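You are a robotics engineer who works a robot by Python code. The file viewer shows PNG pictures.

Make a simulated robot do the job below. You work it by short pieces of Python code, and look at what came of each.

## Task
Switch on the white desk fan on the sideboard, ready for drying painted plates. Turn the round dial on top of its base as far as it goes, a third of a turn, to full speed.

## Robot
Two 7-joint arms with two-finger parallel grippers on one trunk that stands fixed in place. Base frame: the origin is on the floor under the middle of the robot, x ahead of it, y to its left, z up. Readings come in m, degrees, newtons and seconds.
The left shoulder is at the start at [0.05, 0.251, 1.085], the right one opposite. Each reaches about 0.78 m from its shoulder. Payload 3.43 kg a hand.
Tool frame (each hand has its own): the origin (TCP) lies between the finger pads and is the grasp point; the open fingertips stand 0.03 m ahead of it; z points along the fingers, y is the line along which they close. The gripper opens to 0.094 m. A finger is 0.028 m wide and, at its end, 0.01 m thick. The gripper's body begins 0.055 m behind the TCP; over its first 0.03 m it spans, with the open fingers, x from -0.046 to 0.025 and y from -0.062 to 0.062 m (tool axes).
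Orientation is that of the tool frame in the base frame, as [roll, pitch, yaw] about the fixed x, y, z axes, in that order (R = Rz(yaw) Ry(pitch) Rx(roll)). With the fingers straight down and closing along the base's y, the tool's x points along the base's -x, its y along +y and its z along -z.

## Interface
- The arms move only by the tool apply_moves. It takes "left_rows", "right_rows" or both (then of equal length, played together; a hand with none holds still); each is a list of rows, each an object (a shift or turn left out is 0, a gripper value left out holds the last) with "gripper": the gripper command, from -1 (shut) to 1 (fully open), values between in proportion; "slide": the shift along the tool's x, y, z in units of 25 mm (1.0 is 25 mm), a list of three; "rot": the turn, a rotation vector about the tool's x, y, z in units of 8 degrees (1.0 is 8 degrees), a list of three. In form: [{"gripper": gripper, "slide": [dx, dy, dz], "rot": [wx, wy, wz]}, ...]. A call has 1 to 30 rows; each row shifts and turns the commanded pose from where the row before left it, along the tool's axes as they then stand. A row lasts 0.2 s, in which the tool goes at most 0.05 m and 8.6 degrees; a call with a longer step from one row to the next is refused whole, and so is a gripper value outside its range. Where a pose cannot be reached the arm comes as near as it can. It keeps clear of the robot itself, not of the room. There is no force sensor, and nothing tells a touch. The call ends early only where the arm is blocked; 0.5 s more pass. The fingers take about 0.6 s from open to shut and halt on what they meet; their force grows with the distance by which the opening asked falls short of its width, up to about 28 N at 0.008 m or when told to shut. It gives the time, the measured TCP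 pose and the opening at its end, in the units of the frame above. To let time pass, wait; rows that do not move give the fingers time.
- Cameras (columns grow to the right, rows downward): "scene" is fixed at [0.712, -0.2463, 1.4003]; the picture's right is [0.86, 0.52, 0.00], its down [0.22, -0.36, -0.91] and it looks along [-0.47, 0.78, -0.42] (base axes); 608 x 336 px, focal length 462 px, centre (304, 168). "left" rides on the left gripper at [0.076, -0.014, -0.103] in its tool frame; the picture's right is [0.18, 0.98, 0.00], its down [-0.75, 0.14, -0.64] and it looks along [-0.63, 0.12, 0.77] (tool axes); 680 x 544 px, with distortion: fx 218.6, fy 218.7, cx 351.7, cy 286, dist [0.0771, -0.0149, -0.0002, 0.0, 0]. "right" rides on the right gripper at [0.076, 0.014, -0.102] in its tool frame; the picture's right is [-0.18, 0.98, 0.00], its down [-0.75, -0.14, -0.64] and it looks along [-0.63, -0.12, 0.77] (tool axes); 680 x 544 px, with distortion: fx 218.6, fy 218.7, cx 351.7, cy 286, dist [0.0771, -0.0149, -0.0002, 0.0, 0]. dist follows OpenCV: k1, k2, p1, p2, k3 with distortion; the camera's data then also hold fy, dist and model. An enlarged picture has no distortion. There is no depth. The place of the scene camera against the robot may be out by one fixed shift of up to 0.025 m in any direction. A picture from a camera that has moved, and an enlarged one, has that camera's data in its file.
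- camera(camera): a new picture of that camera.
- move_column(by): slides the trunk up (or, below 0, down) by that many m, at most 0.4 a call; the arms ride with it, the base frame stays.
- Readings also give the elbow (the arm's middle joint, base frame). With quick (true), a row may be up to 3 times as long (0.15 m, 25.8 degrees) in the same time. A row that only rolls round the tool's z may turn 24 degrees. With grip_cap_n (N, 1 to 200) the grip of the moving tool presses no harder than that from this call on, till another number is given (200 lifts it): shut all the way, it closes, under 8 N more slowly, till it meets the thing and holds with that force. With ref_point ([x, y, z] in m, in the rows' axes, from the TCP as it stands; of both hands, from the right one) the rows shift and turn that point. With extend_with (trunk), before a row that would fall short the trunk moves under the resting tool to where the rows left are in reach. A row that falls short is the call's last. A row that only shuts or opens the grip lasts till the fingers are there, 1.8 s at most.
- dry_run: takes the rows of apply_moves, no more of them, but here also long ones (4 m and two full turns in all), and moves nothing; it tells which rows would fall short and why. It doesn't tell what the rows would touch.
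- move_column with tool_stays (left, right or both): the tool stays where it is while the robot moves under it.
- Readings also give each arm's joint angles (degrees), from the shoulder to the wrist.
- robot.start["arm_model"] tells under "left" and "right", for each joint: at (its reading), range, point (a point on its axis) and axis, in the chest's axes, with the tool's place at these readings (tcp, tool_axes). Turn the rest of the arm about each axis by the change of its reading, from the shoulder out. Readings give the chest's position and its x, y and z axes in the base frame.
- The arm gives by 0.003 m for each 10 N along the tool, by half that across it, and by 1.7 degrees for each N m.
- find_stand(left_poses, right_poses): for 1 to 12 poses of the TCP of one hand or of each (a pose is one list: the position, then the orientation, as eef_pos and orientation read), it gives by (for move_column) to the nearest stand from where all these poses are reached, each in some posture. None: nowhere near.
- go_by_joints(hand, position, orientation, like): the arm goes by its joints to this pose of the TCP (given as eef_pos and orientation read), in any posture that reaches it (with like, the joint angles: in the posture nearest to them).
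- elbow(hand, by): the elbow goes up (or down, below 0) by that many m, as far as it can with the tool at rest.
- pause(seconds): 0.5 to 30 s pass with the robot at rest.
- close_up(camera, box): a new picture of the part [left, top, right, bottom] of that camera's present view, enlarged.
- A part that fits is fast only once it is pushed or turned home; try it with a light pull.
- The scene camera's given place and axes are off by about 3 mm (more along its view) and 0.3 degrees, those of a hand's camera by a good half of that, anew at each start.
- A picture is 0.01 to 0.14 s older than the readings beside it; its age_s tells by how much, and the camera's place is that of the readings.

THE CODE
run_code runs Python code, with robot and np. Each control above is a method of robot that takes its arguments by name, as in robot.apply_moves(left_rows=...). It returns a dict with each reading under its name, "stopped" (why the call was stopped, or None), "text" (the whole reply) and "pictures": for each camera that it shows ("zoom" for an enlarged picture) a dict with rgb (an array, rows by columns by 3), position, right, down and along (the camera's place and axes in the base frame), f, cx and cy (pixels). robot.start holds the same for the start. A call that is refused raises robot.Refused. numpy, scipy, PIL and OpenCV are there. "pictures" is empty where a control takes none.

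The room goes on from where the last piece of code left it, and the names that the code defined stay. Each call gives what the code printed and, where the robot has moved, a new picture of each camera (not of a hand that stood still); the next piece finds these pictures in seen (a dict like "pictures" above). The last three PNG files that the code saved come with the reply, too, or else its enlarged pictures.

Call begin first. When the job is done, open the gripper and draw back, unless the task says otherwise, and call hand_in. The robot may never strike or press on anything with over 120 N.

Request:
begin()

```text
The code runs in /workdir/runs/start0.
time_s: 0.0
left_eef_pos: [0.3173, 0.3939, 1.1668]
left_orientation: [180.0, 0.1, 179.9]
left_finger_gap: 0.094
left_joint angles: [4.3, 128.0, 21.0, 100.1, 133.2, -103.8, 21.5]
left_elbow: [0.0549, 0.4832, 1.2715]
right_eef_pos: [0.4003, 0.0519, 1.1019]
right_orientation: [179.9, 0.0, 180.0]
right_finger_gap: 0.0939
right_joint angles: [109.0, -5.1, -72.8, 68.0, -77.3, 110.7, -101.6]
right_elbow: [0.3267, -0.2065, 1.187]
trunk travel left (down, up): [-0.3, 0.132]
chest position: [-0.0003, -0.0, 1.0834]
chest axes: [[1.0, -0.0002, 0.0], [0.0002, 1.0, 0.0], [0.0, 0.0, 1.0]]
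at 0 s; pictures: scene, right, left
```

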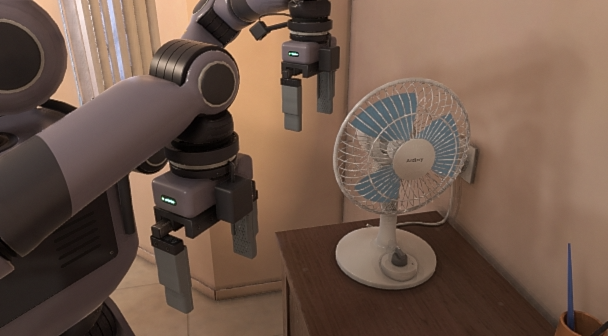

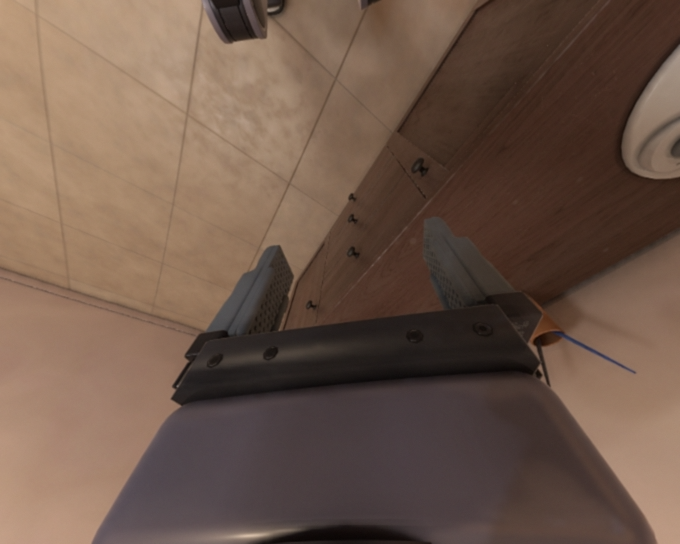

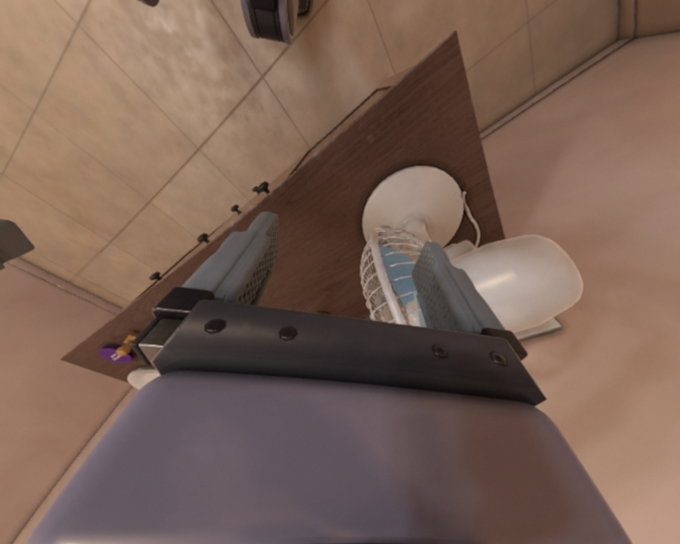

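```python
import json
print(robot.start.keys())
print(robot.start["arm_model"])
for k,p in robot.start["pictures"].items():
    print(k,{a:b for a,b in p.items() if a!='rgb'})
r=robot.close_up(camera="scene",box=[330,210,450,300])
r2=robot.close_up(camera="scene",box=[290,60,510,310])
r3=robot.close_up(camera="right",box=[580,60,680,200])
print({a:b for a,b in r['pictures']['zoom'].items() if a!='rgb'})
```

```text
dict_keys(['stopped', 'text', 'time_s', 'left_eef_pos', 'left_orientation', 'left_finger_gap', 'left_joint angles', 'left_elbow', 'right_eef_pos', 'right_orientation', 'right_finger_gap', 'right_joint angles', 'right_elbow', 'trunk travel left (down, up)', 'chest position', 'chest axes', 'pictures', 'arm_model'])
{'left': {'at': [4.3, 127.96, 21.0, 100.09, 133.24, -103.77, 21.48], 'range': [[-66.0, 170.0], [-23.0, 147.0], [-147.0, 147.0], [2.0, 144.0], [-164.0, 164.0], [-115.0, 115.0], [-172.0, 172.0]], 'point': [[0.05, 0.1867, 0.0], [0.05, 0.2511, 0.0], [0.0459, 0.3215, 0.0548], [0.0545, 0.4814, 0.1896], [0.14, 0.4634, 0.2249], [0.317, 0.3938, 0.2717], [0.3171, 0.3938, 0.2167]], 'axis': [[0.0, -1.0, 0.0], [0.9972, 0.0, 0.075], [0.0462, -0.7884, -0.6134], [0.4126, 0.5743, -0.7071], [-0.9038, 0.3552, -0.2388], [-0.3656, -0.9308, -0.0005], [-0.001, -0.0002, 1.0]], 'slides': [False, False, False, False, False, False, False], 'tcp': [0.3172, 0.3938, 0.0817], 'tool_axes': [[-1.0, -0.0006, -0.001], [-0.0006, 1.0, 0.0002], [0.001, 0.0002, -1.0]]}, 'right': {'at': [108.95, -5.1, -72.84, 68.02, -77.28, 110.75, -101.65], 'range': [[-66.0, 170.0], [-23.0, 147.0], [-147.0, 147.0], [2.0, 144.0], [-164.0, 164.0], [-115.0, 115.0], [-172.0, 172.0]], 'point': [[0.05, -0.1867, 0.0], [0.05, -0.2511, 0.0], [0.1341, -0.2432, 0.0289], [0.3268, -0.2057, 0.1013], [0.3631, -0.1267, 0.1381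], [0.4001, 0.0526, 0.2075], [0.4001, 0.0526, 0.1525]], 'axis': [[0.0, -1.0, 0.0], [0.3248, 0.0, -0.9458], [0.942, 0.0888, 0.3235], [-0.2856, -0.2939, 0.9122], [0.1892, 0.9158, 0.3543], [-0.9793, 0.2024, -0.0001], [0.0001, 0.0, -1.0]], 'slides': [False, False, False, False, False, False, False], 'tcp': [0.4001, 0.0526, 0.0175], 'tool_axes': [[-1.0, 0.0005, -0.0001], [0.0005, 1.0, 0.0], [0.0001, 0.0, -1.0]]}}
scene {'position': array([ 0.712 , -0.2463,  1.4003]), 'right': array([0.8568, 0.5156, 0.    ]), 'down': array([ 0.2157, -0.3585, -0.9083]), 'along': array([-0.4683,  0.7782, -0.4184]), 'f': 461.6, 'cx': 304.0, 'cy': 168.0, 'age_s': 0.02}
right {'position': array([0.3238, 0.068 , 1.203 ]), 'right': array([0.1854, 0.9827, 0.0018]), 'down': array([ 0.7534, -0.1434,  0.6418]), 'along': array([ 0.6308, -0.1176, -0.7669]), 'f': 218.6, 'cx': 351.7, 'cy': 286.0, 'fy': 218.7, 'dist': array([ 0.0771, -0.0149, -0.0002,  0.    ,  0.    ]), 'model': 'radial', 'age_s': 0.032}
left {'position': array([0.2416, 0.3787, 1.2683]), 'right': array([-0.1838,  0.9829,  0.0011]), 'down': array([0.7539, 0.1402, 0.6419]), 'along': array([ 0.6307,  0.1188, -0.7669]), 'f': 218.6, 'cx': 351.7, 'cy': 286.0, 'fy': 218.7, 'dist': array([ 0.0771, -0.0149, -0.0002,  0.    ,  0.    ]), 'model': 'radial', 'age_s': 0.049}
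{'position': array([ 0.712 , -0.2463,  1.4003]), 'right': array([0.8568, 0.5156, 0.    ]), 'down': array([ 0.2157, -0.3585, -0.9083]), 'along': array([-0.4683,  0.7782, -0.4184]), 'f': 1723.2, 'cx': -17.1, 'cy': -156.8, 'age_s': 0.02}
at 0 s; pictures: 002_zoom.png, 003_zoom.png, 004_zoom.png
```

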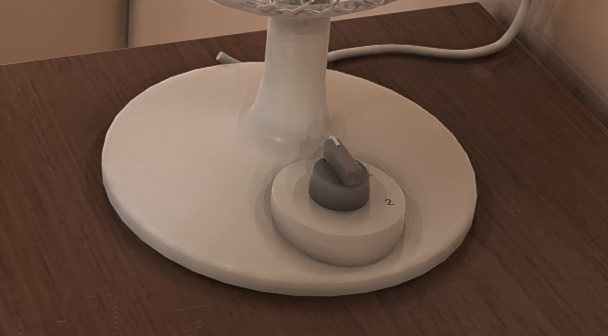

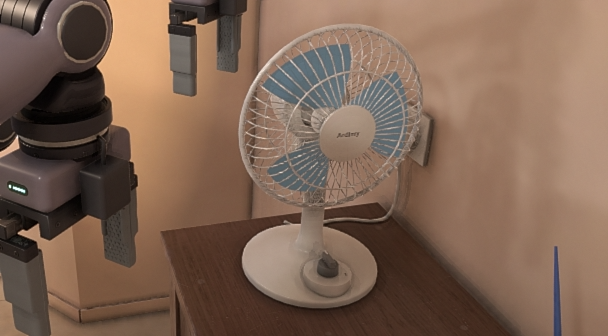

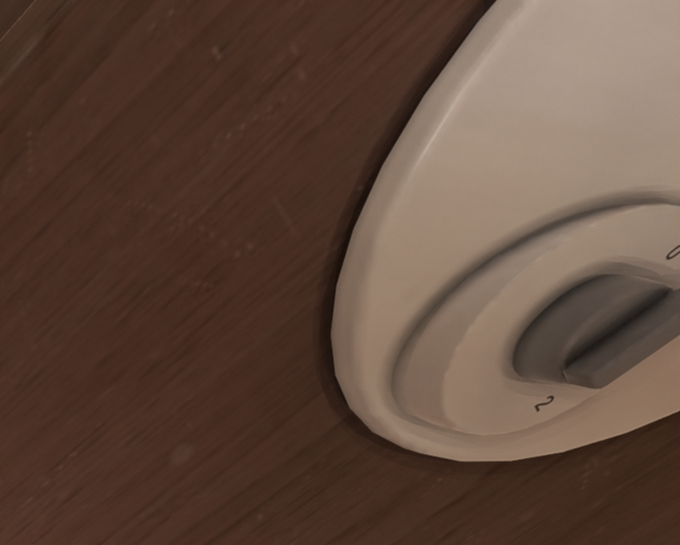

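```python
from scipy.spatial.transform import Rotation as Rot
import cv2
from PIL import Image
def ray(p,u,v):
    if 'dist' in p and p.get('dist') is not None and np.any(np.array(p['dist'])!=0):
        K=np.array([[p['f'],0,p['cx']],[0,p.get('fy',p['f']),p['cy']],[0,0,1.]])
        q=cv2.undistortPointsIter(np.array([[[u,v]]],float),K,np.array(p['dist'],float),None,None,(3,100,1e-9))[0,0]
    else:
        q=[(u-p['cx'])/p['f'],(v-p['cy'])/p.get('fy',p['f'])]
    d=np.array(p['along'])+q[0]*np.array(p['right'])+q[1]*np.array(p['down'])
    return np.array(p['position'],float),d/np.linalg.norm(d)
def proj(p,X):
    X=np.atleast_2d(X)-np.array(p['position'])
    c=np.stack([X@p['right'],X@p['down'],X@p['along']],1)
    x=c[:,0]/c[:,2];y=c[:,1]/c[:,2]
    if 'dist' in p and p.get('dist') is not None:
        k1,k2,p1,p2,k3=p['dist'];r2=x*x+y*y;s=1+k1*r2+k2*r2*r2+k3*r2**3
        x,y=x*s+2*p1*x*y+p2*(r2+2*x*x),y*s+p1*(r2+2*y*y)+2*p2*x*y
    return np.stack([p['cx']+p['f']*x,p['cy']+p.get('fy',p['f'])*y],1)
def tri(rays):
    A=np.zeros((3,3));b=np.zeros(3)
    for o,d in rays:
        M=np.eye(3)-np.outer(d,d);A+=M;b+=M@o
    X=np.linalg.solve(A,b)
    return X,[np.linalg.norm(np.cross(X-o,d)) for o,d in rays]
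def atz(p,u,v,z):
    o,d=ray(p,u,v);return o+d*(z-o[2])/d[2]
S0=robot.start['pictures']
zs=r['pictures']['zoom'];zr=r3['pictures']['zoom']
print('2:',tri([ray(zs,389,202),ray(zr,544,403)]))
print('ridge front top',tri([ray(zs,354,174),ray(zr,590,381)]))
print('corner',tri([ray(S0['scene'],276,232),ray(S0['left'],457,31)]))
a=robot.close_up(camera="scene",box=[375,238,425,282])
b=robot.close_up(camera="left",box=[340,150,500,300])
```

```text
2: (array([0.50131378, 0.53216741, 0.81977874]), [np.float64(0.005934984811388634), np.float64(0.005934984811388685)])
ridge front top (array([0.48535618, 0.51519179, 0.84318238]), [np.float64(0.005656227535298116), np.float64(0.005656227535298267)])
corner (array([0.16458811, 0.51447496, 0.80161673]), [np.float64(0.010099888986082732), np.float64(0.010099888986082757)])
at 0 s; pictures: 005_zoom.png, 006_zoom.png
```

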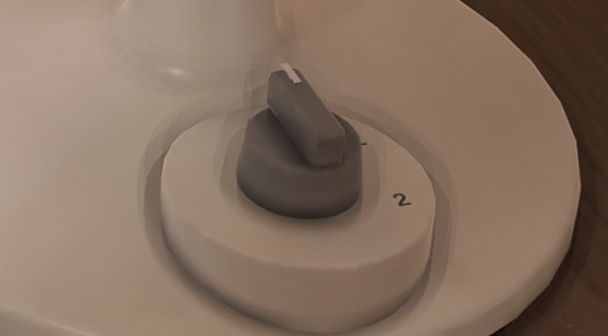

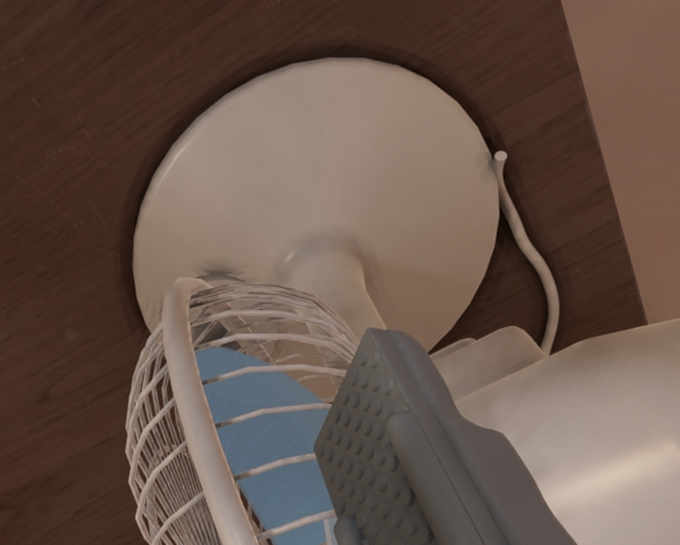

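```python
np.set_printoptions(precision=4,suppress=True)
L=S0['left'];Rr=S0['right'];Sc=S0['scene']
for z in (0.78,0.8):
    print('z',z)
    for n,p,uv in [('corner',L,(457,31)),('front edge',L,(290,178)),('front far',L,(62,358)),('side edge',L,(503,235)),('R front',Rr,(560,57)),('R front2',Rr,(360,277)),('R back',Rr,(678,232)),('R back2',Rr,(550,303)),('S corner',Sc,(276,232)),('S backcorner',Sc,(437,211)),('S back',Sc,(560,330)),('S front',Sc,(310,335))]:
        print(n,atz(p,*uv,z))
zl=b['pictures']['zoom']
for z in (0.79,0.81):
    pts=np.array([atz(zl,u,v,z) for u,v in [(135,240),(170,140),(250,73),(335,57),(420,77),(480,135),(499,210),(470,305)]])
    A=np.c_[2*pts[:,:2],np.ones(len(pts))];s=np.linalg.lstsq(A,(pts[:,:2]**2).sum(1),rcond=None)[0];print('L base',z,s[:2],np.sqrt(s[2]+s[0]**2+s[1]**2))
    pts=np.array([atz(zs,u,v,z) for u,v in [(103,160),(130,100),(220,65),(400,88),(460,140),(477,190),(440,255),(320,287),(200,265),(125,215)]])
    A=np.c_[2*pts[:,:2],np.ones(len(pts))];s=np.linalg.lstsq(A,(pts[:,:2]**2).sum(1),rcond=None)[0];print('S base',z,s[:2],np.sqrt(s[2]+s[0]**2+s[1]**2))
```

```text
z 0.78
corner [0.1525 0.5146 0.78  ]
front edge [0.3855 0.2789 0.78  ]
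front far [ 1.1653 -0.5068  0.78  ]
side edge [0.4228 0.7779 0.78  ]
R front [0.3447 0.3375 0.78  ]
R front2 [0.6474 0.0283 0.78  ]
R back [0.656  0.6527 0.78  ]
R back2 [0.823 0.493 0.78 ]
S corner [0.1532 0.5482 0.78  ]
S backcorner [0.4637 0.8554 0.78  ]
S back [0.7815 0.5433 0.78  ]
S front [0.3972 0.2978 0.78  ]
z 0.8
corner [0.1561 0.509  0.8   ]
front edge [0.3796 0.283  0.8   ]
front far [ 1.1274 -0.4706  0.8   ]
side edge [0.4154 0.7616 0.8   ]
R front [0.3437 0.3247 0.8   ]
R front2 [0.6321 0.0302 0.8   ]
R back [0.6403 0.625  0.8   ]
R back2 [0.7994 0.4729 0.8   ]
S corner [0.1712 0.5226 0.8   ]
S backcorner [0.4717 0.8198 0.8   ]
S back [0.7792 0.5178 0.8   ]
S front [0.4073 0.2802 0.8   ]
L base 0.79 [0.4239 0.5486] 0.11144801658032735
S base 0.79 [0.4241 0.5891] 0.11378335152988339
L base 0.81 [0.4163 0.5415] 0.10678784444650638
S base 0.81 [0.4336 0.5617] 0.11005458366064422
at 0 s; pictures: none, as the robot has not moved
```

```python
state=dict(robot.start)
def upd(r):
    for k,v in r.items():
        if k not in('pictures','text'): state[k]=v
    return r
def pose(h):
    return np.array(state[h+'_eef_pos'],float),Rot.from_euler('xyz',state[h+'_orientation'],degrees=True)
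def mkrows(p0,R0,way,step=0.03,ang=6,grip=None):
    rows=[];p,R=p0,R0
    for p1,R1 in way:
        p1=np.array(p1,float);rv=(R.inv()*R1).as_rotvec()
        n=max(1,int(np.ceil(max(np.linalg.norm(p1-p)/step,np.degrees(np.linalg.norm(rv))/ang)-1e-6)))
        pa,Ra=p,R
        for i in range(1,n+1):
            pn=pa+(p1-pa)*i/n;Rn=Ra*Rot.from_rotvec(rv*i/n)
            row={'slide':(R.inv().apply(pn-p)/0.025).tolist(),'rot':(np.degrees((R.inv()*Rn).as_rotvec())/8).tolist()}
            if grip is not None: row['gripper']=grip
            rows.append(row);p,R=pn,Rn
    return rows
def show(h):
    print(h,state[h+'_eef_pos'],state[h+'_orientation'],'gap',state[h+'_finger_gap'],'q',state[h+'_joint angles'],'elbow',state[h+'_elbow'],'chest',state['chest position'],'t',state['time_s'],'stopped',state.get('stopped'))
def dry(h,way,**k):
    rows=mkrows(*pose(h),way,**k)
    r=robot.dry_run(**{h+'_rows':rows});print(len(rows),r['text']);return r
def go(h,way,step=0.03,ang=6,grip=None,**k):
    rows=mkrows(*pose(h),way,step,ang,grip)
    for i in range(0,len(rows),30):
        r=upd(robot.apply_moves(**{h+'_rows':rows[i:i+30]},**k))
        if r['stopped']: print(r['text']);break
    show(h);return r
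def frame(z,xh):
    z=np.array(z,float);z/=np.linalg.norm(z);x=np.array(xh,float);x=x-z*(x@z);x/=np.linalg.norm(x)
    return Rot.from_matrix(np.c_[x,np.cross(z,x),z])
D=np.array([0.485,0.52,0.83])
for xh in ([0,0,1],[-1,0,0],[0,0,-1]):
    pt=np.array([0.45,0.2,1.05]);Rt=frame([0.05,0.75,-0.65],xh)
    print(xh,Rt.as_euler('xyz',degrees=True));dry('right',[(pt,Rt)],step=0.05,ang=8)
```

```text
[0, 0, 1] [-180.      -49.1485   86.1859]
13 every row is in reach
[-1, 0, 0] [130.8784   1.8884 177.8197]
7 every row is in reach
[0, 0, -1] [180.      49.1485 -93.8141]
13 right hand would fall short: row 12, 13 (row 12: joint 7 at its end (1 is at the shoulder); short by 0.013 m and 7.0 degrees; another posture of the arm reaches the last pose; with extend_with the robot looks for a place from which the rows are in reach)
at 0 s; pictures: scene
```

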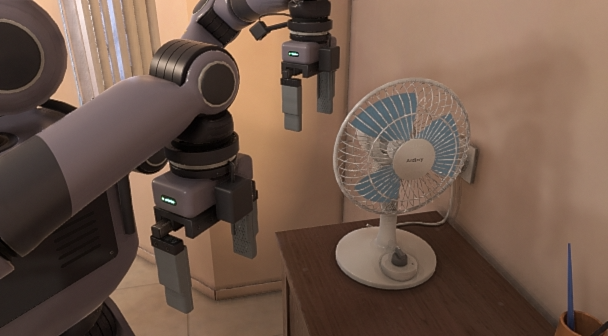

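```python
go('right',[(np.array([0.47,0.2,1.03]),frame([0.05,0.78,-0.6],[0,0,1]))],step=0.04,ang=8)
```

```text
right [0.4698, 0.201, 1.0295] [-179.6, -52.3, 86.3] gap 0.0939 q [92.6, -4.1, -81.7, 65.9, -73.4, 48.8, -21.8] elbow [0.3437, -0.2116, 1.1053] chest [-0.0002, 0.0, 1.088] t 3.2 stopped None
at 3 s; pictures: scene, right
```

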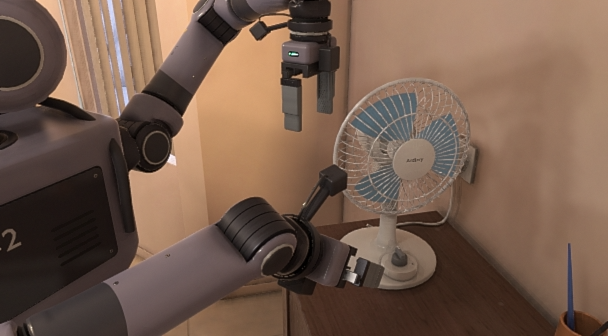

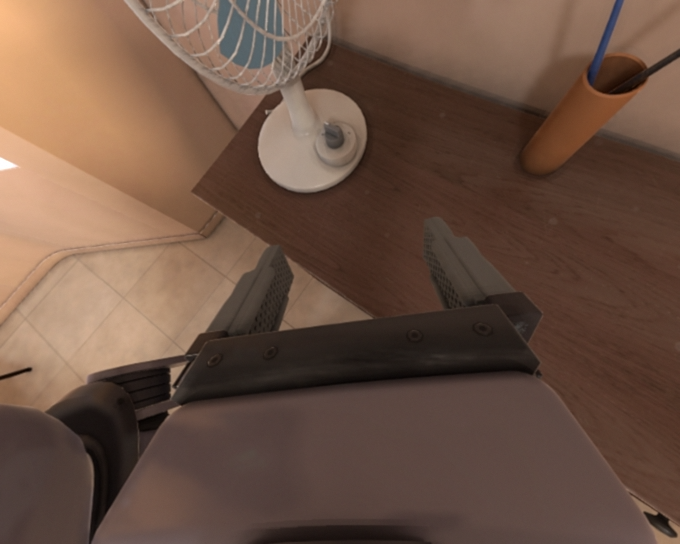

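```python
V1=seen['right']
Z1=robot.close_up(camera="right",box=[300,105,375,175])['pictures']['zoom']
go('right',[(np.array([0.55,0.25,0.95]),frame([-0.15,0.95,-0.2],[0,0,1]))],step=0.03,ang=7)
V2=robot.camera(camera='right')['pictures']['right']
print(proj(V2,D))
u,v=proj(V2,D)[0]
Z2=robot.close_up(camera="right",box=[int(u-45),int(v-40),int(u+45),int(v+32)])['pictures']['zoom']
```

```text
right [0.5211, 0.2319, 0.98] [-178.5, -68.7, 92.6] gap 0.0939 q [77.9, -18.0, -65.7, 32.1, -60.6, 53.5, -66.4] elbow [0.3256, -0.1414, 1.036] chest [0.0, 0.0, 1.088] t 4.5 stopped None
[[347.5282 182.7597]]
at 4 s; pictures: scene, right, 013_zoom.png, 016_zoom.png
```

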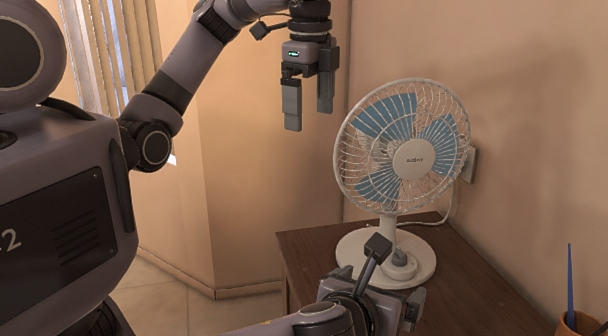

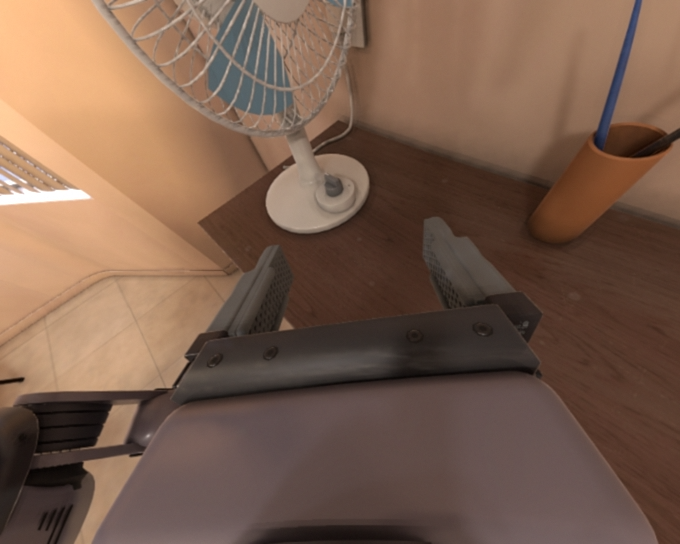

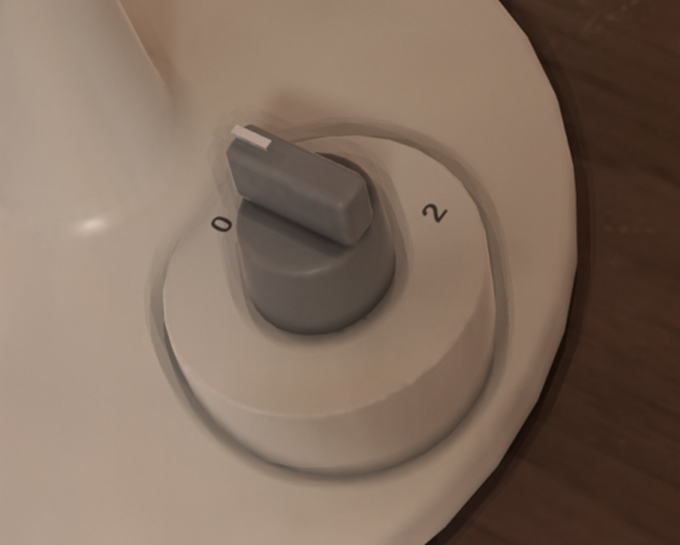

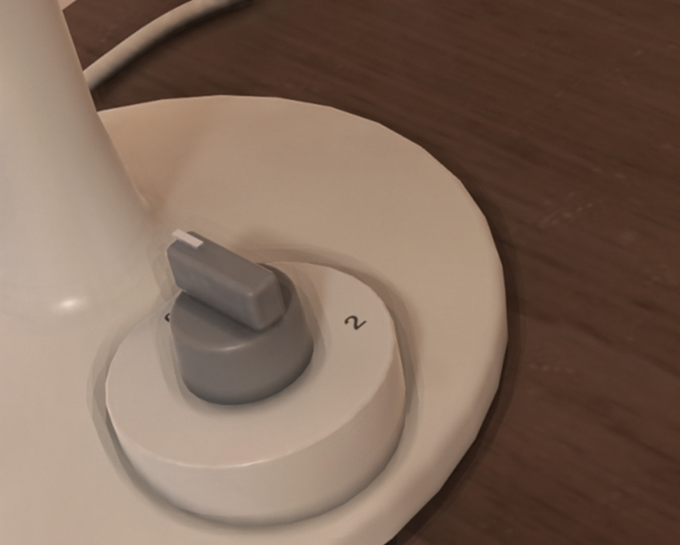

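```python
zs2=a['pictures']['zoom']
print('2',tri([ray(Z1,434,212),ray(Z2,354,322),ray(zr,544,403)]))
print('0',tri([ray(Z1,221,224),ray(zr,676,252)]))
print('mark inner',tri([ray(Z1,269,144),ray(Z2,201,243)]))
print('mark outer',tri([ray(Z1,234,129),ray(Z2,175,233)]))
P2,_=tri([ray(Z1,434,212),ray(Z2,354,322),ray(zr,544,403)])
print('scene pred',proj(zs2,P2),'seen 402,200')
print('corner',tri([ray(V1,192,190),ray(V2,199,222),ray(L,457,31)]))
print('pot front', atz(V1,540,176,0.79),atz(V2,553,244,0.79))
Z2b=robot.close_up(camera="right",box=[80,0,400,256])['pictures']['zoom']
```

```text
2 (array([0.4887, 0.4981, 0.8402]), [np.float64(0.0015298804077708875), np.float64(0.0010923485774419527), np.float64(0.0005491221070592981)])
0 (array([0.4441, 0.5049, 0.8443]), [np.float64(0.000575398009913357), np.float64(0.0005753980099133363)])
mark inner (array([0.4595, 0.4993, 0.8639]), [np.float64(0.001353909133531203), np.float64(0.001353909133531242)])
mark outer (array([0.453 , 0.5057, 0.8631]), [np.float64(0.0011365181955934906), np.float64(0.001136518195593297)])
scene pred [[309.8399 209.2845]] seen 402,200
corner (array([0.1561, 0.5118, 0.7937]), [np.float64(0.001001299537849807), np.float64(0.0012904654358210335), np.float64(0.0015264046273812941)])
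pot front [0.7659 0.3641 0.79  ] [0.7686 0.3683 0.79  ]
at 4 s; pictures: 018_zoom.png
```

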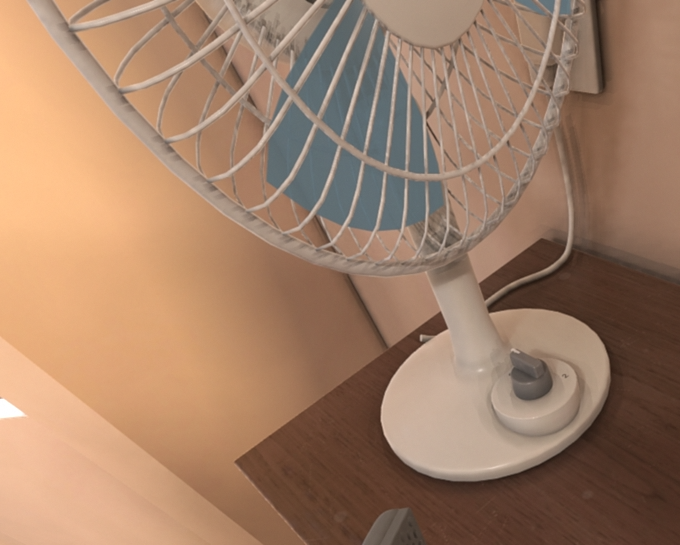

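```python
from scipy.optimize import least_squares
zs3=r2['pictures']['zoom']
def shifted(p,o):
    q=dict(p);q['position']=np.array(p['position'])+o;return q
pairs=[(zs2,(402,200),P2),(zs2,(298,81),np.array([0.4595,0.4993,0.8639])),(Sc,(276,232),np.array([0.1561,0.5118,0.7937])),(Sc,(437,211),tri([ray(Z2b,543,238),ray(V1,333,40)])[0])]
print(pairs[-1][2])
def f(o):
    out=[]
    for p,uv,X in pairs[:3]:
        oo,d=ray(shifted(p,o),*uv);out+=list(np.cross(X-oo,d))
    return np.r_[out,o*0.05]
s=least_squares(f,np.zeros(3));off=s.x;print(off,s.fun)
rim=[(zs3,[(240,140),(248,100),(272,60),(310,33),(350,25),(390,35),(415,65),(421,100),(410,145),(385,180),(350,200),(312,206),(275,197),(249,172)]),
(Z2b,[(35,0),(75,55),(120,105),(165,155),(220,202),(290,247),(350,267),(400,270),(450,257)]),
(zl,[(180,300),(182,370),(205,460),(235,530)]),
(V1,[(130,0),(160,33),(200,68),(240,89),(270,91)])]
def circ(x,n=720):
    C=x[:3];az,el,rad=x[3:];nn=np.array([np.cos(az)*np.cos(el),np.sin(az)*np.cos(el),np.sin(el)])
    e1=np.array([-np.sin(az),np.cos(az),0]);e2=np.cross(nn,e1);t=np.linspace(0,2*np.pi,n)
    return C+rad*(np.outer(np.cos(t),e1)+np.outer(np.sin(t),e2))
def f(x):
    P=circ(x,2000);out=[]
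    for p,uvs in rim:
        if p is zs3:p=shifted(p,off)
        for uv in uvs:
            o,d=ray(p,*uv);out.append(np.linalg.norm(np.cross(P-o,d),axis=1).min())
    return out
s=least_squares(f,[0.44,0.51,1.1,-0.85,0.1,0.14],diff_step=1e-3);print(s.x,np.degrees(s.x[3:5]),np.round(s.fun,4));cage=s.x
P=circ(cage);print('lowest',P[P[:,2].argmin()])
print('hub',tri([ray(shifted(zs3,off),348,133),ray(V2,280,-8)]))
```

```text
[0.4871 0.576  0.9043]
[-0.0232  0.0012 -0.0141] [-0.001  -0.0007 -0.0005 -0.0002  0.0003  0.0005  0.0011  0.0006 -0.0002
 -0.0012  0.0001 -0.0007]
[ 0.4449  0.5152  1.0642 -0.7838  0.0279  0.1312] [-44.906    1.5985] [0.0031 0.0004 0.0002 0.0003 0.0007 0.0016 0.0007 0.001  0.0005 0.0016
 0.0005 0.0015 0.0014 0.0037 0.0008 0.0007 0.0017 0.0009 0.0009 0.0004
 0.0009 0.0011 0.0009 0.0024 0.0012 0.0004 0.0002 0.0002 0.0003 0.0007
 0.0011 0.0014]
lowest [0.4473 0.5124 0.933 ]
hub (array([0.4508, 0.5643, 1.0294]), [np.float64(0.0001225436933903876), np.float64(0.00012254369339045914)])
at 4 s; pictures: none, as the robot has not moved
```

```python
go('right',[(np.array([0.47,0.10,1.06]),frame([0.0,0.8,-0.55],[0,0,1])),(np.array([0.45,-0.05,1.12]),frame([0.05,0.75,-0.6],[0,0,1]))],step=0.04,ang=8)
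AM=robot.start['arm_model']
def fk(h,q,cz):
    m=AM[h];R=np.eye(3);t=np.zeros(3);pts=[]
    for i in range(7):
        p=np.array(m['point'][i]);ax=np.array(m['axis'][i]);ax=ax/np.linalg.norm(ax)
        pts.append(R@p+t)
        Ri=Rot.from_rotvec(ax*np.radians(q[i]-m['at'][i])).as_matrix()
        t=R@(p-Ri@p)+t;R=R@Ri
    c=np.array([0,0,cz])
    return R@np.array(m['tcp'])+t+c,R@np.array(m['tool_axes']).T,np.array(pts)+c
p,Rm,pts=fk('right',state['right_joint angles'],state['chest position'][2]);print(p,Rot.from_matrix(Rm).as_euler('xyz',degrees=True))
Dc=np.array([0.466,0.492,0.857])
def gp(phi,el,back=0.018,D=None):
    D=Dc if D is None else D
    ph,e=np.radians([phi,el]);u=np.array([np.cos(ph)*np.cos(e),np.sin(ph)*np.cos(e),np.sin(e)])
    return D+back*u,frame(-u,[0,0,1])
rg=np.array(AM['left']['range'])
def ik(pt,Rt,cz,q0,w=0.0):
    def f(q):
        p,Rm,_=fk('left',q,cz)
        mid=rg.mean(1);hw=(rg[:,1]-rg[:,0])/2
        return np.r_[(p-pt)*100,(Rt.inv()*Rot.from_matrix(Rm)).as_rotvec()*20,0.15*((q-mid)/hw)**5,w*(q-q0)]
    s=least_squares(f,np.clip(q0,rg[:,0]+1,rg[:,1]-1),bounds=(rg[:,0],rg[:,1]),max_nfev=60)
    return s.x,np.linalg.norm(s.fun[:6]),s.cost
rng=np.random.default_rng(0)
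for cz in (0.95,1.03,1.085):
  for phi in (-48,-60,-105):
    sols=[]
    for k in range(6):
        q,e,c=ik(*gp(phi,18),cz,rng.uniform(rg[:,0],rg[:,1])*0.7)
        if e<0.1 and not any(np.abs(q-s_).max()<20 for s_ in sols): sols.append(q)
    for q in sols: print(cz,phi,np.round(q),fk('left',q,cz)[2][3])
```

```text
right [0.4493, -0.0501, 1.1216] [179.8, -51.4, 86.3] gap 0.0939 q [95.2, 37.6, -67.7, 96.5, -61.7, 67.3, -24.5] elbow [0.2926, -0.4181, 1.1168] chest [-0.0001, 0.0001, 1.088] t 6.9 stopped None
[ 0.4478 -0.0505  1.1226] [179.6548 -51.5004  86.4505]
0.95 -48 [ 83. -12.  80.  44.  29. 100.  92.] [0.3437 0.2093 0.9181]
0.95 -48 [  75.   -9.   57.   45. -131. -105.  -95.] [0.3396 0.2225 0.8843]
0.95 -60 [  61.  -10.   34.   63. -112. -100. -111.] [0.3167 0.2111 0.8225]
0.95 -105 [ -48.  137.   27.  110. -127.  100.  134.] [0.2286 0.4477 1.0858]
0.95 -105 [ 32.  -1.  10. 110. 115.  86.  33.] [0.2259 0.2499 0.7091]
0.95 -105 [  31.   10.    2.  110.  -57.  -96. -142.] [0.2186 0.3031 0.7094]
1.03 -48 [ 75.  -9.  79.  38.  35. 101. 100.] [0.3385 0.2252 0.9585]
1.03 -48 [  70.   -7.   63.   38. -130. -104.  -84.] [0.3331 0.2323 0.9378]
1.03 -48 [ 93.  -2. 140.  38. 159. -98. -60.] [0.3483 0.2518 1.0314]
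1.03 -48 [ 83.  -9. 103.  38.  14.  97. 108.] [0.3445 0.226  0.9896]
1.03 -60 [ 94. -17. 124.  58.  -8.  77. 113.] [0.3402 0.1823 1.0379]
1.03 -60 [ 100.   27. -141.   58. -100.  115.  140.] [0.3192 0.3757 1.0622]
1.03 -60 [  55.   -9.   36.   58. -108.  -99. -101.] [0.3012 0.2135 0.8734]
1.03 -105 [  21.   20.   -7.  106.  -48.  -99. -123.] [0.1704 0.3527 0.7766]
1.03 -105 [ 22.   1.   9. 106. 117.  82.  46.] [0.1786 0.2589 0.7609]
1.085 -48 [ 73.  -3.  90.  26.  29. 102. 111.] [0.3359 0.2542 0.9997]
1.085 -60 [53. -9. 41. 51. 71. 97. 89.] [0.2961 0.2157 0.9202]
1.085 -60 [  90.   26. -135.   52.   75. -113.  -40.] [0.3231 0.3703 1.071 ]
1.085 -60 [  90.   26. -135.   51. -105.  113.  140.] [0.3231 0.3702 1.0708]
1.085 -105 [  95.   50. -130.  101. -147.  106.  137.] [0.2535 0.4692 1.0914]
1.085 -105 [  90.   53. -122.  101.   28. -108.  -47.] [0.2441 0.4774 1.0731]
1.085 -105 [ 16.   2.   8. 101. 117.  79.  56.] [0.153  0.2648 0.8053]
at 7 s; pictures: scene, right
```

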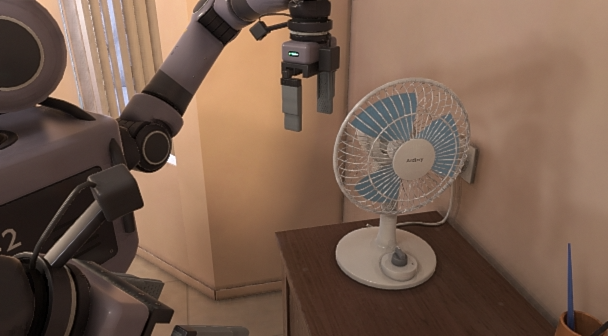

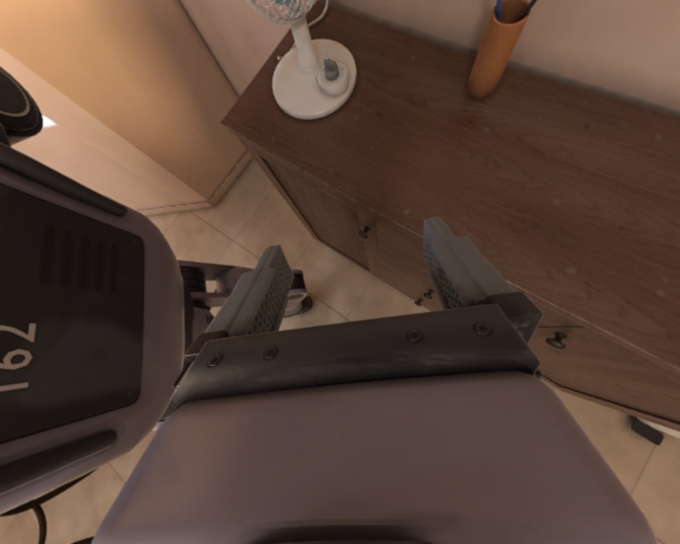

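```python
pr,Rr_=pose('right')
dry('right',[(np.array([0.42,-0.2,1.12]),frame([0.1,0.75,-0.6],[0,0,1]))])
pl,Rl=pose('left')
dry('left',[(np.array([0.30,0.32,1.17]),Rl),(np.array([0.33,0.18,1.15]),Rl)])
print(robot.find_stand(left_poses=[list(gp(ph,18)[0])+list(gp(ph,18)[1].as_euler('xyz',degrees=True)) for ph in (-49,-80,-110)])['text'])
```

```text
6 every row is in reach
8 every row is in reach
by: -0.1
at 7 s; pictures: scene
```

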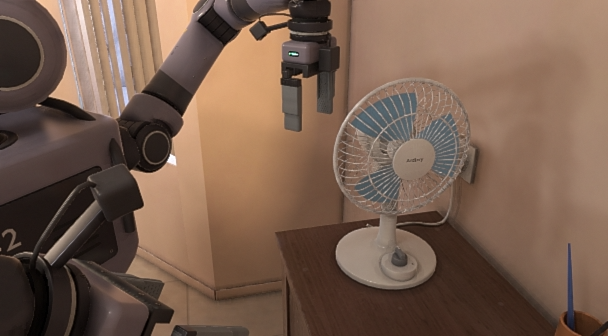

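```python
go('right',[(np.array([0.42,-0.2,1.12]),frame([0.1,0.75,-0.6],[0,0,1]))],step=0.04)
go('left',[(np.array([0.30,0.32,1.17]),Rl),(np.array([0.33,0.18,1.15]),Rl)],step=0.035)
CC=cage[:3];NF=np.array([np.cos(cage[3]),np.sin(cage[3]),0])
def cage_d(P):
    P=np.atleast_2d(P)-CC;f=P@NF;rho=np.linalg.norm(P-np.outer(f,NF),axis=1)
    prof=np.array([[0.056,0],[0.056,0.04],[0.05,0.08],[0.042,0.105],[0.025,0.125],[0.0,0.136],[-0.03,0.125],[-0.06,0.09],[-0.065,0.06],[-0.17,0.06],[-0.17,0]])
    return np.array([-cv2.pointPolygonTest((prof*1000).astype(np.float32),(a_*1000,max(b_,1e-4)*1000),True)/1000 if b_>0.005 or not(-0.17<a_<0.056) else -0.05 for a_,b_ in zip(f,rho)])
def table_d(P):
    P=np.atleast_2d(P);a_=(0.668-P[:,0]-P[:,1])/np.sqrt(2);b_=P[:,2]-0.794
    return np.where((a_>0)&(b_>0),np.hypot(a_,b_),np.maximum(a_,b_))
def armpts(q,cz):
    p,Rm,pts=fk('left',q,cz);t=np.linspace(0,1,8)[:,None]
    P=np.r_[pts[1]+(pts[3]-pts[1])*t,pts[3]+(pts[5]-pts[3])*t,pts[5]+(p+Rm[:,2]*0.03-pts[5])*t,[p+Rm@[0.076,-0.014,-0.103]]]
    return P
def simpath(q0,q1,cz):
    for t in np.linspace(0,1,11):
        q=np.array(q0)*(1-t)+np.array(q1)*t;P=armpts(q,cz);p,Rm,pts=fk('left',q,cz)
        print(round(t,1),p,'elbow',pts[3],'wrist',pts[5],'cage %.3f table %.3f'%(cage_d(P).min(),table_d(P).min()))
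pt=np.array([0.42,0.25,1.03]);Rt=gp(-85,25)[1]
q1,e,c=ik(pt,Rt,1.088,np.array([30,0,20,100,100,80,60.]),0.002);print(q1,e)
simpath(state['left_joint angles'],q1,1.088)
```

```text
right [0.4172, -0.2, 1.1186] [179.7, -51.6, 82.7] gap 0.0939 q [92.1, 62.6, -62.2, 103.6, -50.9, 76.2, -34.9] elbow [0.2008, -0.5071, 1.0991] chest [-0.0004, 0.0008, 1.0823] t 8.2 stopped None
left [0.3302, 0.1795, 1.1503] [179.9, 0.0, -180.0] gap 0.094 q [-25.7, 143.4, 62.2, 105.6, 140.4, -94.0, 57.9] elbow [0.1669, 0.4127, 1.3046] chest [0.0002, -0.0003, 1.0843] t 10.2 stopped None
[ 38.4693 -23.     -12.0249  98.9147  78.7136 115.      44.0319] 2.0018716346116294
0.0 [0.3301 0.1793 1.1539] elbow [0.1667 0.4144 1.3088] wrist [0.3298 0.1788 1.3439] cage 0.239 table 0.348
0.1 [0.398  0.2225 1.1944] elbow [0.1241 0.4798 1.2647] wrist [0.3287 0.2972 1.3548] cage 0.208 table 0.377
0.2 [0.4487 0.2988 1.2441] elbow [0.0891 0.5255 1.1983] wrist [0.3164 0.4052 1.3294] cage 0.155 table 0.379
0.3 [0.4727 0.3977 1.2758] elbow [0.0688 0.5474 1.1169] wrist [0.3057 0.4881 1.2707] cage 0.093 table 0.325
0.4 [0.4748 0.4956 1.271 ] elbow [0.0669 0.5434 1.0307] wrist [0.3074 0.5345 1.19  ] cage 0.046 table 0.240
0.5 [0.4675 0.5668 1.2284] elbow [0.0837 0.5136 0.9503] wrist [0.3267 0.5377 1.1041] cage 0.008 table 0.164
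0.6 [0.462  0.5926 1.162 ] elbow [0.1155 0.4606 0.8859] wrist [0.3619 0.4971 1.0318] cage -0.042 table 0.113
0.7 [0.462  0.5666 1.0935] elbow [0.1555 0.389  0.8454] wrist [0.4038 0.4186 0.9895] cage -0.042 table 0.093
0.8 [0.4625 0.4937 1.0422] elbow [0.1947 0.3052 0.8327] wrist [0.4385 0.3134 0.9871] cage -0.024 table 0.107
0.9 [0.4528 0.3867 1.0198] elbow [0.2238 0.2165 0.848 ] wrist [0.4502 0.1968 1.026 ] cage 0.025 table 0.159
1.0 [0.4214 0.262  1.0278] elbow [0.2348 0.1309 0.8869] wrist [0.4261 0.0856 1.0982] cage 0.127 table 0.223
at 10 s; pictures: scene, right, left
```

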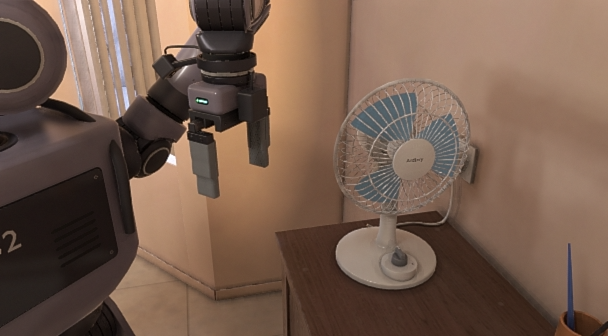

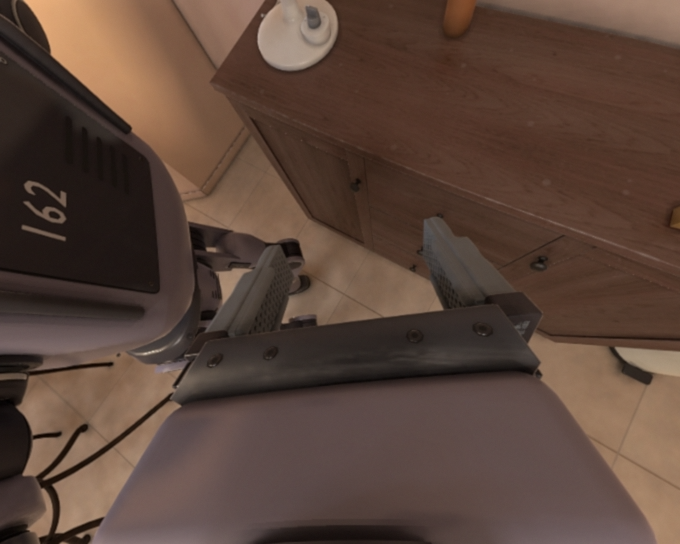

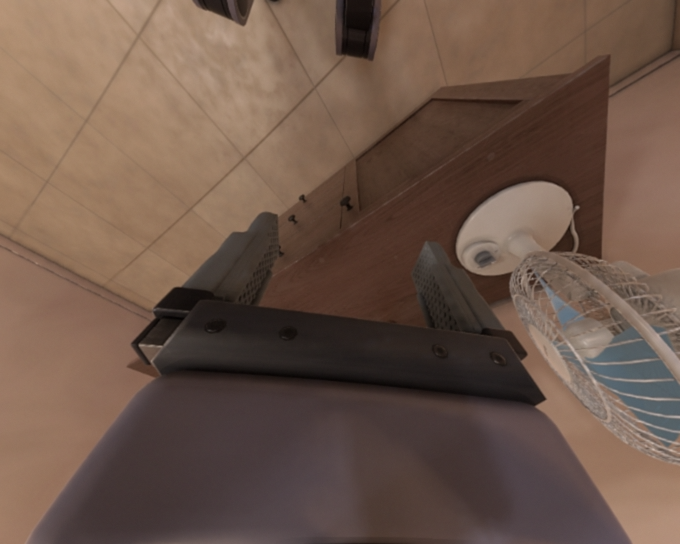

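```python
V3=seen['left'];V4=seen['right']
Z3=robot.close_up(camera="left",box=[455,228,520,285])['pictures']['zoom']
Z3b=robot.close_up(camera="left",box=[440,170,680,470])['pictures']['zoom']
print('wall foot',atz(shifted(Sc,off),215,298,0),atz(V4,207,198,0),atz(V4,250,150,0))
q0=np.array(state['left_joint angles']);cz=1.085
pe,Re=gp(-100,25,back=0.16);qe,e,c=ik(pe+[0,0,0.05],Re,cz,np.array([20,0,10,100,110,80,55.]),0.002);print(pe,qe,e)
def fastcage(P):
    P=P-CC;f=P@NF;rho=np.linalg.norm(P-np.outer(f,NF),axis=1)
    return np.hypot(np.maximum(np.abs(f+0.03)-0.08,0),np.maximum(rho-0.135,0))
def bodyd(P):
    d=np.maximum(np.abs(P-[0,0,1.0])-[0.15,0.17,0.5],0);return np.linalg.norm(d,axis=1)
N=9
def res(x):
    Q=np.vstack([q0,x.reshape(-1,7),qe]);out=[np.diff(Q,axis=0).ravel()/60]
    for i,q in enumerate(Q[1:-1]):
        P=armpts(q,cz);want=0.17 if i<N-3 else 0.14
        out+= [np.maximum(want-fastcage(P),0)*30,np.maximum(0.13-table_d(P),0)*30,np.maximum(0.1-bodyd(P[7:]),0)*30,np.maximum(0.03-P[:,1],0)*30]
    return np.concatenate(out)
x0=np.linspace(q0,qe,N+1)[1:-1];x0[:,2]+=np.sin(np.linspace(0,np.pi,N+1)[1:-1])*40
lo=np.tile(rg[:,0]+6,N-1);hi=np.tile(rg[:,1]-6,N-1)
s=least_squares(res,np.clip(x0.ravel(),lo+.1,hi-.1),bounds=(lo,hi),max_nfev=25,x_scale=30)
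Q=np.vstack([q0,s.x.reshape(-1,7),qe])
for q in Q:
    P=armpts(q,cz);p,Rm,pts=fk('left',q,cz);print(np.round(q),p,'z',np.round(Rm[:,2],2),'elb',pts[3],'cage %.3f table %.3f body %.3f'%(cage_d(P).min(),table_d(P).min(),bodyd(P[7:]).min()))
```

```text
wall foot [-0.4889  0.943   0.    ] [-0.4856  0.9001  0.    ] [-0.1295  1.1597  0.    ]
[0.4408 0.3492 0.9246] [ 30.2464 -12.8304  -4.5432 109.873   99.9825 102.952   39.8501] 0.001597647180348859
[-26. 143.  62. 106. 140. -94.  58.] [0.3301 0.1793 1.1509] z [ 0.  0. -1.] elb [0.1667 0.4144 1.3058] cage 0.238 table 0.346 body 0.104
[-22. 127.  64. 105. 138. -75.  55.] [0.3683 0.1867 1.2201] z [ 0.33 -0.47 -0.81] elb [0.1296 0.4771 1.2628] cage 0.235 table 0.390 body 0.120
[-17. 111.  67. 105. 136. -55.  53.] [0.3846 0.2383 1.3182] z [ 0.61 -0.72 -0.33] elb [0.0951 0.5217 1.2022] cage 0.229 table 0.379 body 0.151
[-13.  96.  69. 105. 133. -36.  50.] [0.3626 0.3439 1.4084] z [ 0.72 -0.64  0.27] elb [0.0679 0.5455 1.1296] cage 0.215 table 0.337 body 0.204
[ -9.  80.  71. 105. 131. -16.  48.] [0.3002 0.4894 1.4486] z [ 0.61 -0.28  0.74] elb [0.0512 0.5475 1.0514] cage 0.198 table 0.262 body 0.282
[ -6.  64.  72. 104. 128.   3.  45.] [0.2286 0.6407 1.4002] z [0.36 0.22 0.91] elb [0.0446 0.5276 0.9732] cage 0.173 table 0.192 body 0.358
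[ -4.  49.  70. 104. 126.  23.  43.] [0.1733 0.749  1.2738] z [0.08 0.65 0.75] elb [0.0447 0.4877 0.9033] cage 0.138 table 0.145 body 0.318
[ -2.  34.  63. 106. 124.  42.  41.] [0.1664 0.7781 1.1155] z [-0.11  0.9   0.42] elb [0.0526 0.433  0.8485] cage 0.098 table 0.127 body 0.263
[ 28.   0.  -2.  98. 121.  62.  38.] [0.5798 0.3818 0.9686] z [ 0.67  0.74 -0.08] elb [0.2071 0.2513 0.8314] cage 0.140 table 0.128 body 0.099
[ 30. -13.  -5. 110. 100. 103.  40.] [0.4408 0.3492 0.9746] z [ 0.16  0.89 -0.42] elb [0.2133 0.1834 0.8446] cage 0.068 table 0.168 body 0.065
at 10 s; pictures: 028_zoom.png, 029_zoom.png
```

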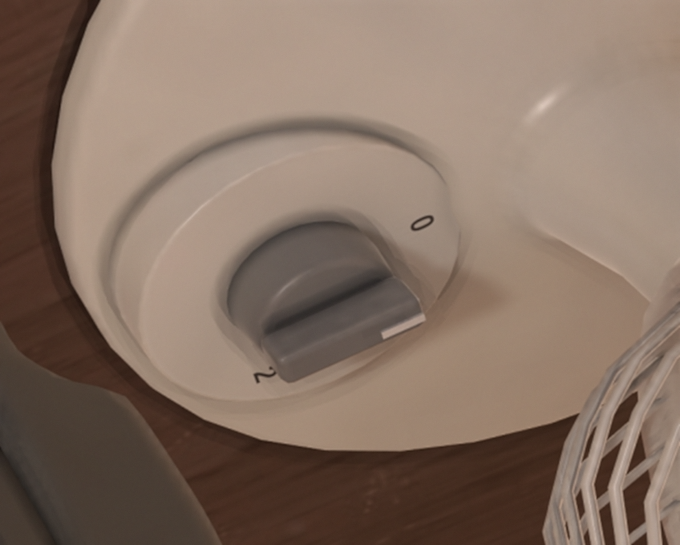

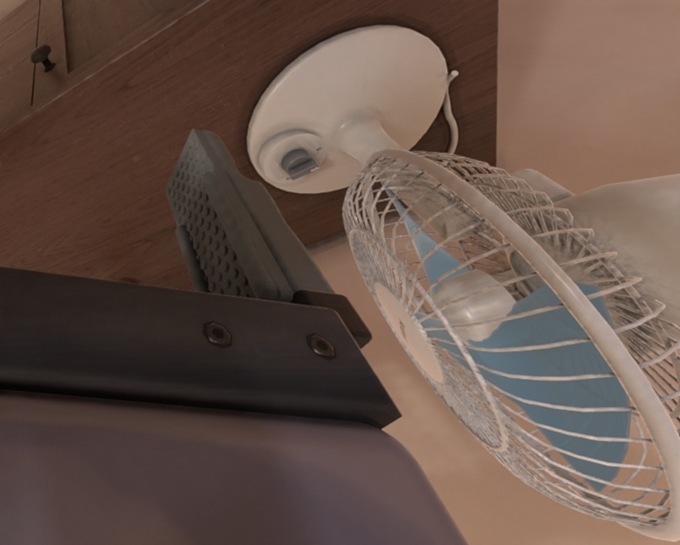

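```python
pe=np.array([0.58,0.25,1.0]);Re=gp(-145,20)[1]
qe,e,c=ik(pe,Re,cz,np.array([30,0,0,95,110,60,40.]),0.002);print(qe,e)
N=10
def res(x):
    Q=np.vstack([q0,x.reshape(-1,7),qe]);dq=np.diff(Q,axis=0);out=[dq.ravel()/40,np.diff(dq,axis=0).ravel()/15]
    for i,q in enumerate(Q[1:-1]):
        P=armpts(q,cz)
        out+= [np.maximum(0.15-fastcage(P),0)*30,np.maximum(0.12-table_d(P),0)*30,np.maximum(0.1-bodyd(P[7:]),0)*30,np.maximum(0.06-P[:,1],0)*30,np.maximum(P[16:,1]-0.28,0)*30]
    return np.concatenate(out)
qm=np.array([60,70,100,100,140,-20,50.])
x0=np.vstack([np.linspace(q0,qm,6)[1:],np.linspace(qm,qe,6)[1:-1]])
lo=np.tile(rg[:,0]+6,N-1);hi=np.tile(rg[:,1]-6,N-1)
s=least_squares(res,np.clip(x0.ravel(),lo+.1,hi-.1),bounds=(lo,hi),max_nfev=30,x_scale=30)
Q=np.vstack([q0,s.x.reshape(-1,7),qe])
for i,q in enumerate(Q):
    P=armpts(q,cz);p,Rm,pts=fk('left',q,cz);mid=cage_d(armpts((q+Q[max(i-1,0)])/2,cz)).min()
    print(np.round(q),p,'z',np.round(Rm[:,2],2),'elb',pts[3],'cage %.3f (%.3f) table %.3f body %.3f'%(cage_d(P).min(),mid,table_d(P).min(),bodyd(P[7:]).min()))
print('2',tri([ray(Z1,434,212),ray(Z2,354,322),ray(zr,544,403),ray(Z3,264,375)]))
print('0',tri([ray(Z1,221,224),ray(zr,676,252),ray(Z3,422,223)]))
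print('mark inner',tri([ray(Z1,269,144),ray(Z2,201,243),ray(Z3,383,335)]))
print('mark outer',tri([ray(Z1,234,129),ray(Z2,175,233),ray(Z3,425,317)]))
```

```text
[ 36.1485  -8.4182 -12.6594 102.4431 133.7679  82.855   30.6761] 0.0010348647232732496
[-26. 143.  62. 106. 140. -94.  58.] [0.3301 0.1793 1.1509] z [ 0.  0. -1.] elb [0.1667 0.4144 1.3058] cage 0.238 (0.238) table 0.346 body 0.104
[-18. 141.  56. 111. 135. -84.  53.] [0.3461 0.1904 1.1537] z [ 0.2  -0.03 -0.98] elb [0.1346 0.4256 1.3117] cage 0.225 (0.231) table 0.342 body 0.101
[-10. 141.  49. 116. 130. -74.  48.] [0.3578 0.195  1.1589] z [ 0.39 -0.04 -0.92] elb [0.1037 0.4274 1.3196] cage 0.221 (0.223) table 0.345 body 0.100
[ -2. 141.  43. 121. 126. -64.  44.] [0.3628 0.1959 1.1662] z [ 0.55 -0.07 -0.84] elb [0.0713 0.4279 1.3244] cage 0.223 (0.222) table 0.354 body 0.099
[  7. 140.  36. 127. 123. -52.  40.] [0.3599 0.193  1.1743] z [ 0.66 -0.16 -0.73] elb [0.0384 0.435  1.3196] cage 0.230 (0.226) table 0.365 body 0.099
[ 15. 134.  29. 133. 122. -39.  37.] [0.3502 0.1851 1.1855] z [ 0.72 -0.35 -0.59] elb [0.0122 0.4596 1.295 ] cage 0.244 (0.237) table 0.384 body 0.098
[ 21. 119.  19. 138. 123. -24.  35.] [0.3417 0.1777 1.2081] z [ 0.7  -0.64 -0.32] elb [0.0122 0.5075 1.2328] cage 0.235 (0.240) table 0.390 body 0.100
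[ 24.  91.   3. 138. 125.  -4.  33.] [0.3658 0.2017 1.2321] z [ 0.6  -0.77  0.22] elb [0.0658 0.5487 1.0985] cage 0.149 (0.193) table 0.307 body 0.126
[ 20.  49. -18. 138. 128.  21.  32.] [0.4163 0.2032 1.1763] z [ 0.65 -0.4   0.65] elb [0.138  0.4712 0.9038] cage 0.137 (0.111) table 0.117 body 0.147
[ 25.  16. -20. 124. 131.  50.  31.] [0.5185 0.2627 1.115 ] z [0.86 0.29 0.42] elb [0.1887 0.3285 0.8325] cage 0.179 (0.151) table 0.113 body 0.151
[ 36.  -8. -13. 102. 134.  83.  31.] [0.58 0.25 1.  ] z [ 0.77  0.54 -0.34] elb [0.2391 0.2032 0.8593] cage 0.223 (0.192) table 0.172 body 0.095
2 (array([0.4887, 0.5019, 0.8372]), [np.float64(0.0018236996284685563), np.float64(0.0006115899131947319), np.float64(0.0016357452207719), np.float64(0.0011749633194866095)])
0 (array([0.4443, 0.514 , 0.837 ]), [np.float64(0.0016730135512634746), np.float64(0.0022548944478119485), np.float64(0.001678134276176926)])
mark inner (array([0.4591, 0.5021, 0.862 ]), [np.float64(0.0016341727484141667), np.float64(0.0011571019272079222), np.float64(0.0005055495894101962)])
mark outer (array([0.4528, 0.5081, 0.8619]), [np.float64(0.00159690022591816), np.float64(0.0007388327860603394), np.float64(0.0008807568267499701)])
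at 10 s; pictures: none, as the robot has not moved
```

```python
upd(robot.move_column(by=0.09));show('left')
def jstep(q):
    p,Rm,pts=fk('left',q,state['chest position'][2])
    r=upd(robot.go_by_joints(hand='left',position=p.tolist(),orientation=Rot.from_matrix(Rm).as_euler('xyz',degrees=True).tolist(),like=np.array(q).tolist()))
    show('left');err=np.abs(np.array(state['left_joint angles'])-q).max();print('  joint err',round(err,1))
    return err<12 and not r['stopped']
for q in [Q[2],Q[4],Q[5],Q[6]]:
    if not jstep(q):break
```

```text
left [0.331, 0.1804, 1.24] [180.0, 0.0, -180.0] gap 0.094 q [-26.1, 143.1, 62.7, 105.7, 140.2, -94.1, 58.2] elbow [0.1662, 0.4193, 1.3924] chest [0.0002, -0.0004, 1.1739] t 11.8 stopped None
left [0.3586, 0.1962, 1.2486] [178.7, 23.0, 172.0] gap 0.094 q [-9.8, 140.9, 49.2, 115.8, 129.9, -74.4, 48.2] elbow [0.1047, 0.4292, 1.4085] chest [0.0001, -0.0003, 1.1736] t 13.0 stopped None
  joint err 0.2
left [0.36, 0.1922, 1.2624] [172.7, 42.4, 156.4] gap 0.094 q [2.3, 135.8, 42.0, 127.7, 118.6, -56.6, 43.3] elbow [0.058, 0.4505, 1.3971] chest [0.0006, -0.0006, 1.1742] t 14.1 stopped None
  joint err 5.7
left [0.3505, 0.1852, 1.2759] [-179.2, 53.7, 154.9] gap 0.094 q [14.0, 132.6, 30.4, 133.5, 120.9, -40.3, 38.0] elbow [0.0189, 0.4652, 1.3824] chest [0.0006, -0.0003, 1.1738] t 15.1 stopped None
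  joint err 1.5
left [0.3425, 0.1784, 1.2956] [-138.2, 64.8, -177.7] gap 0.094 q [20.5, 117.7, 20.8, 138.1, 120.5, -25.0, 37.0] elbow [0.0161, 0.5111, 1.315] chest [0.0004, 0.0002, 1.1741] t 16.2 stopped None
  joint err 2.7
at 16 s; pictures: scene, right, left
```

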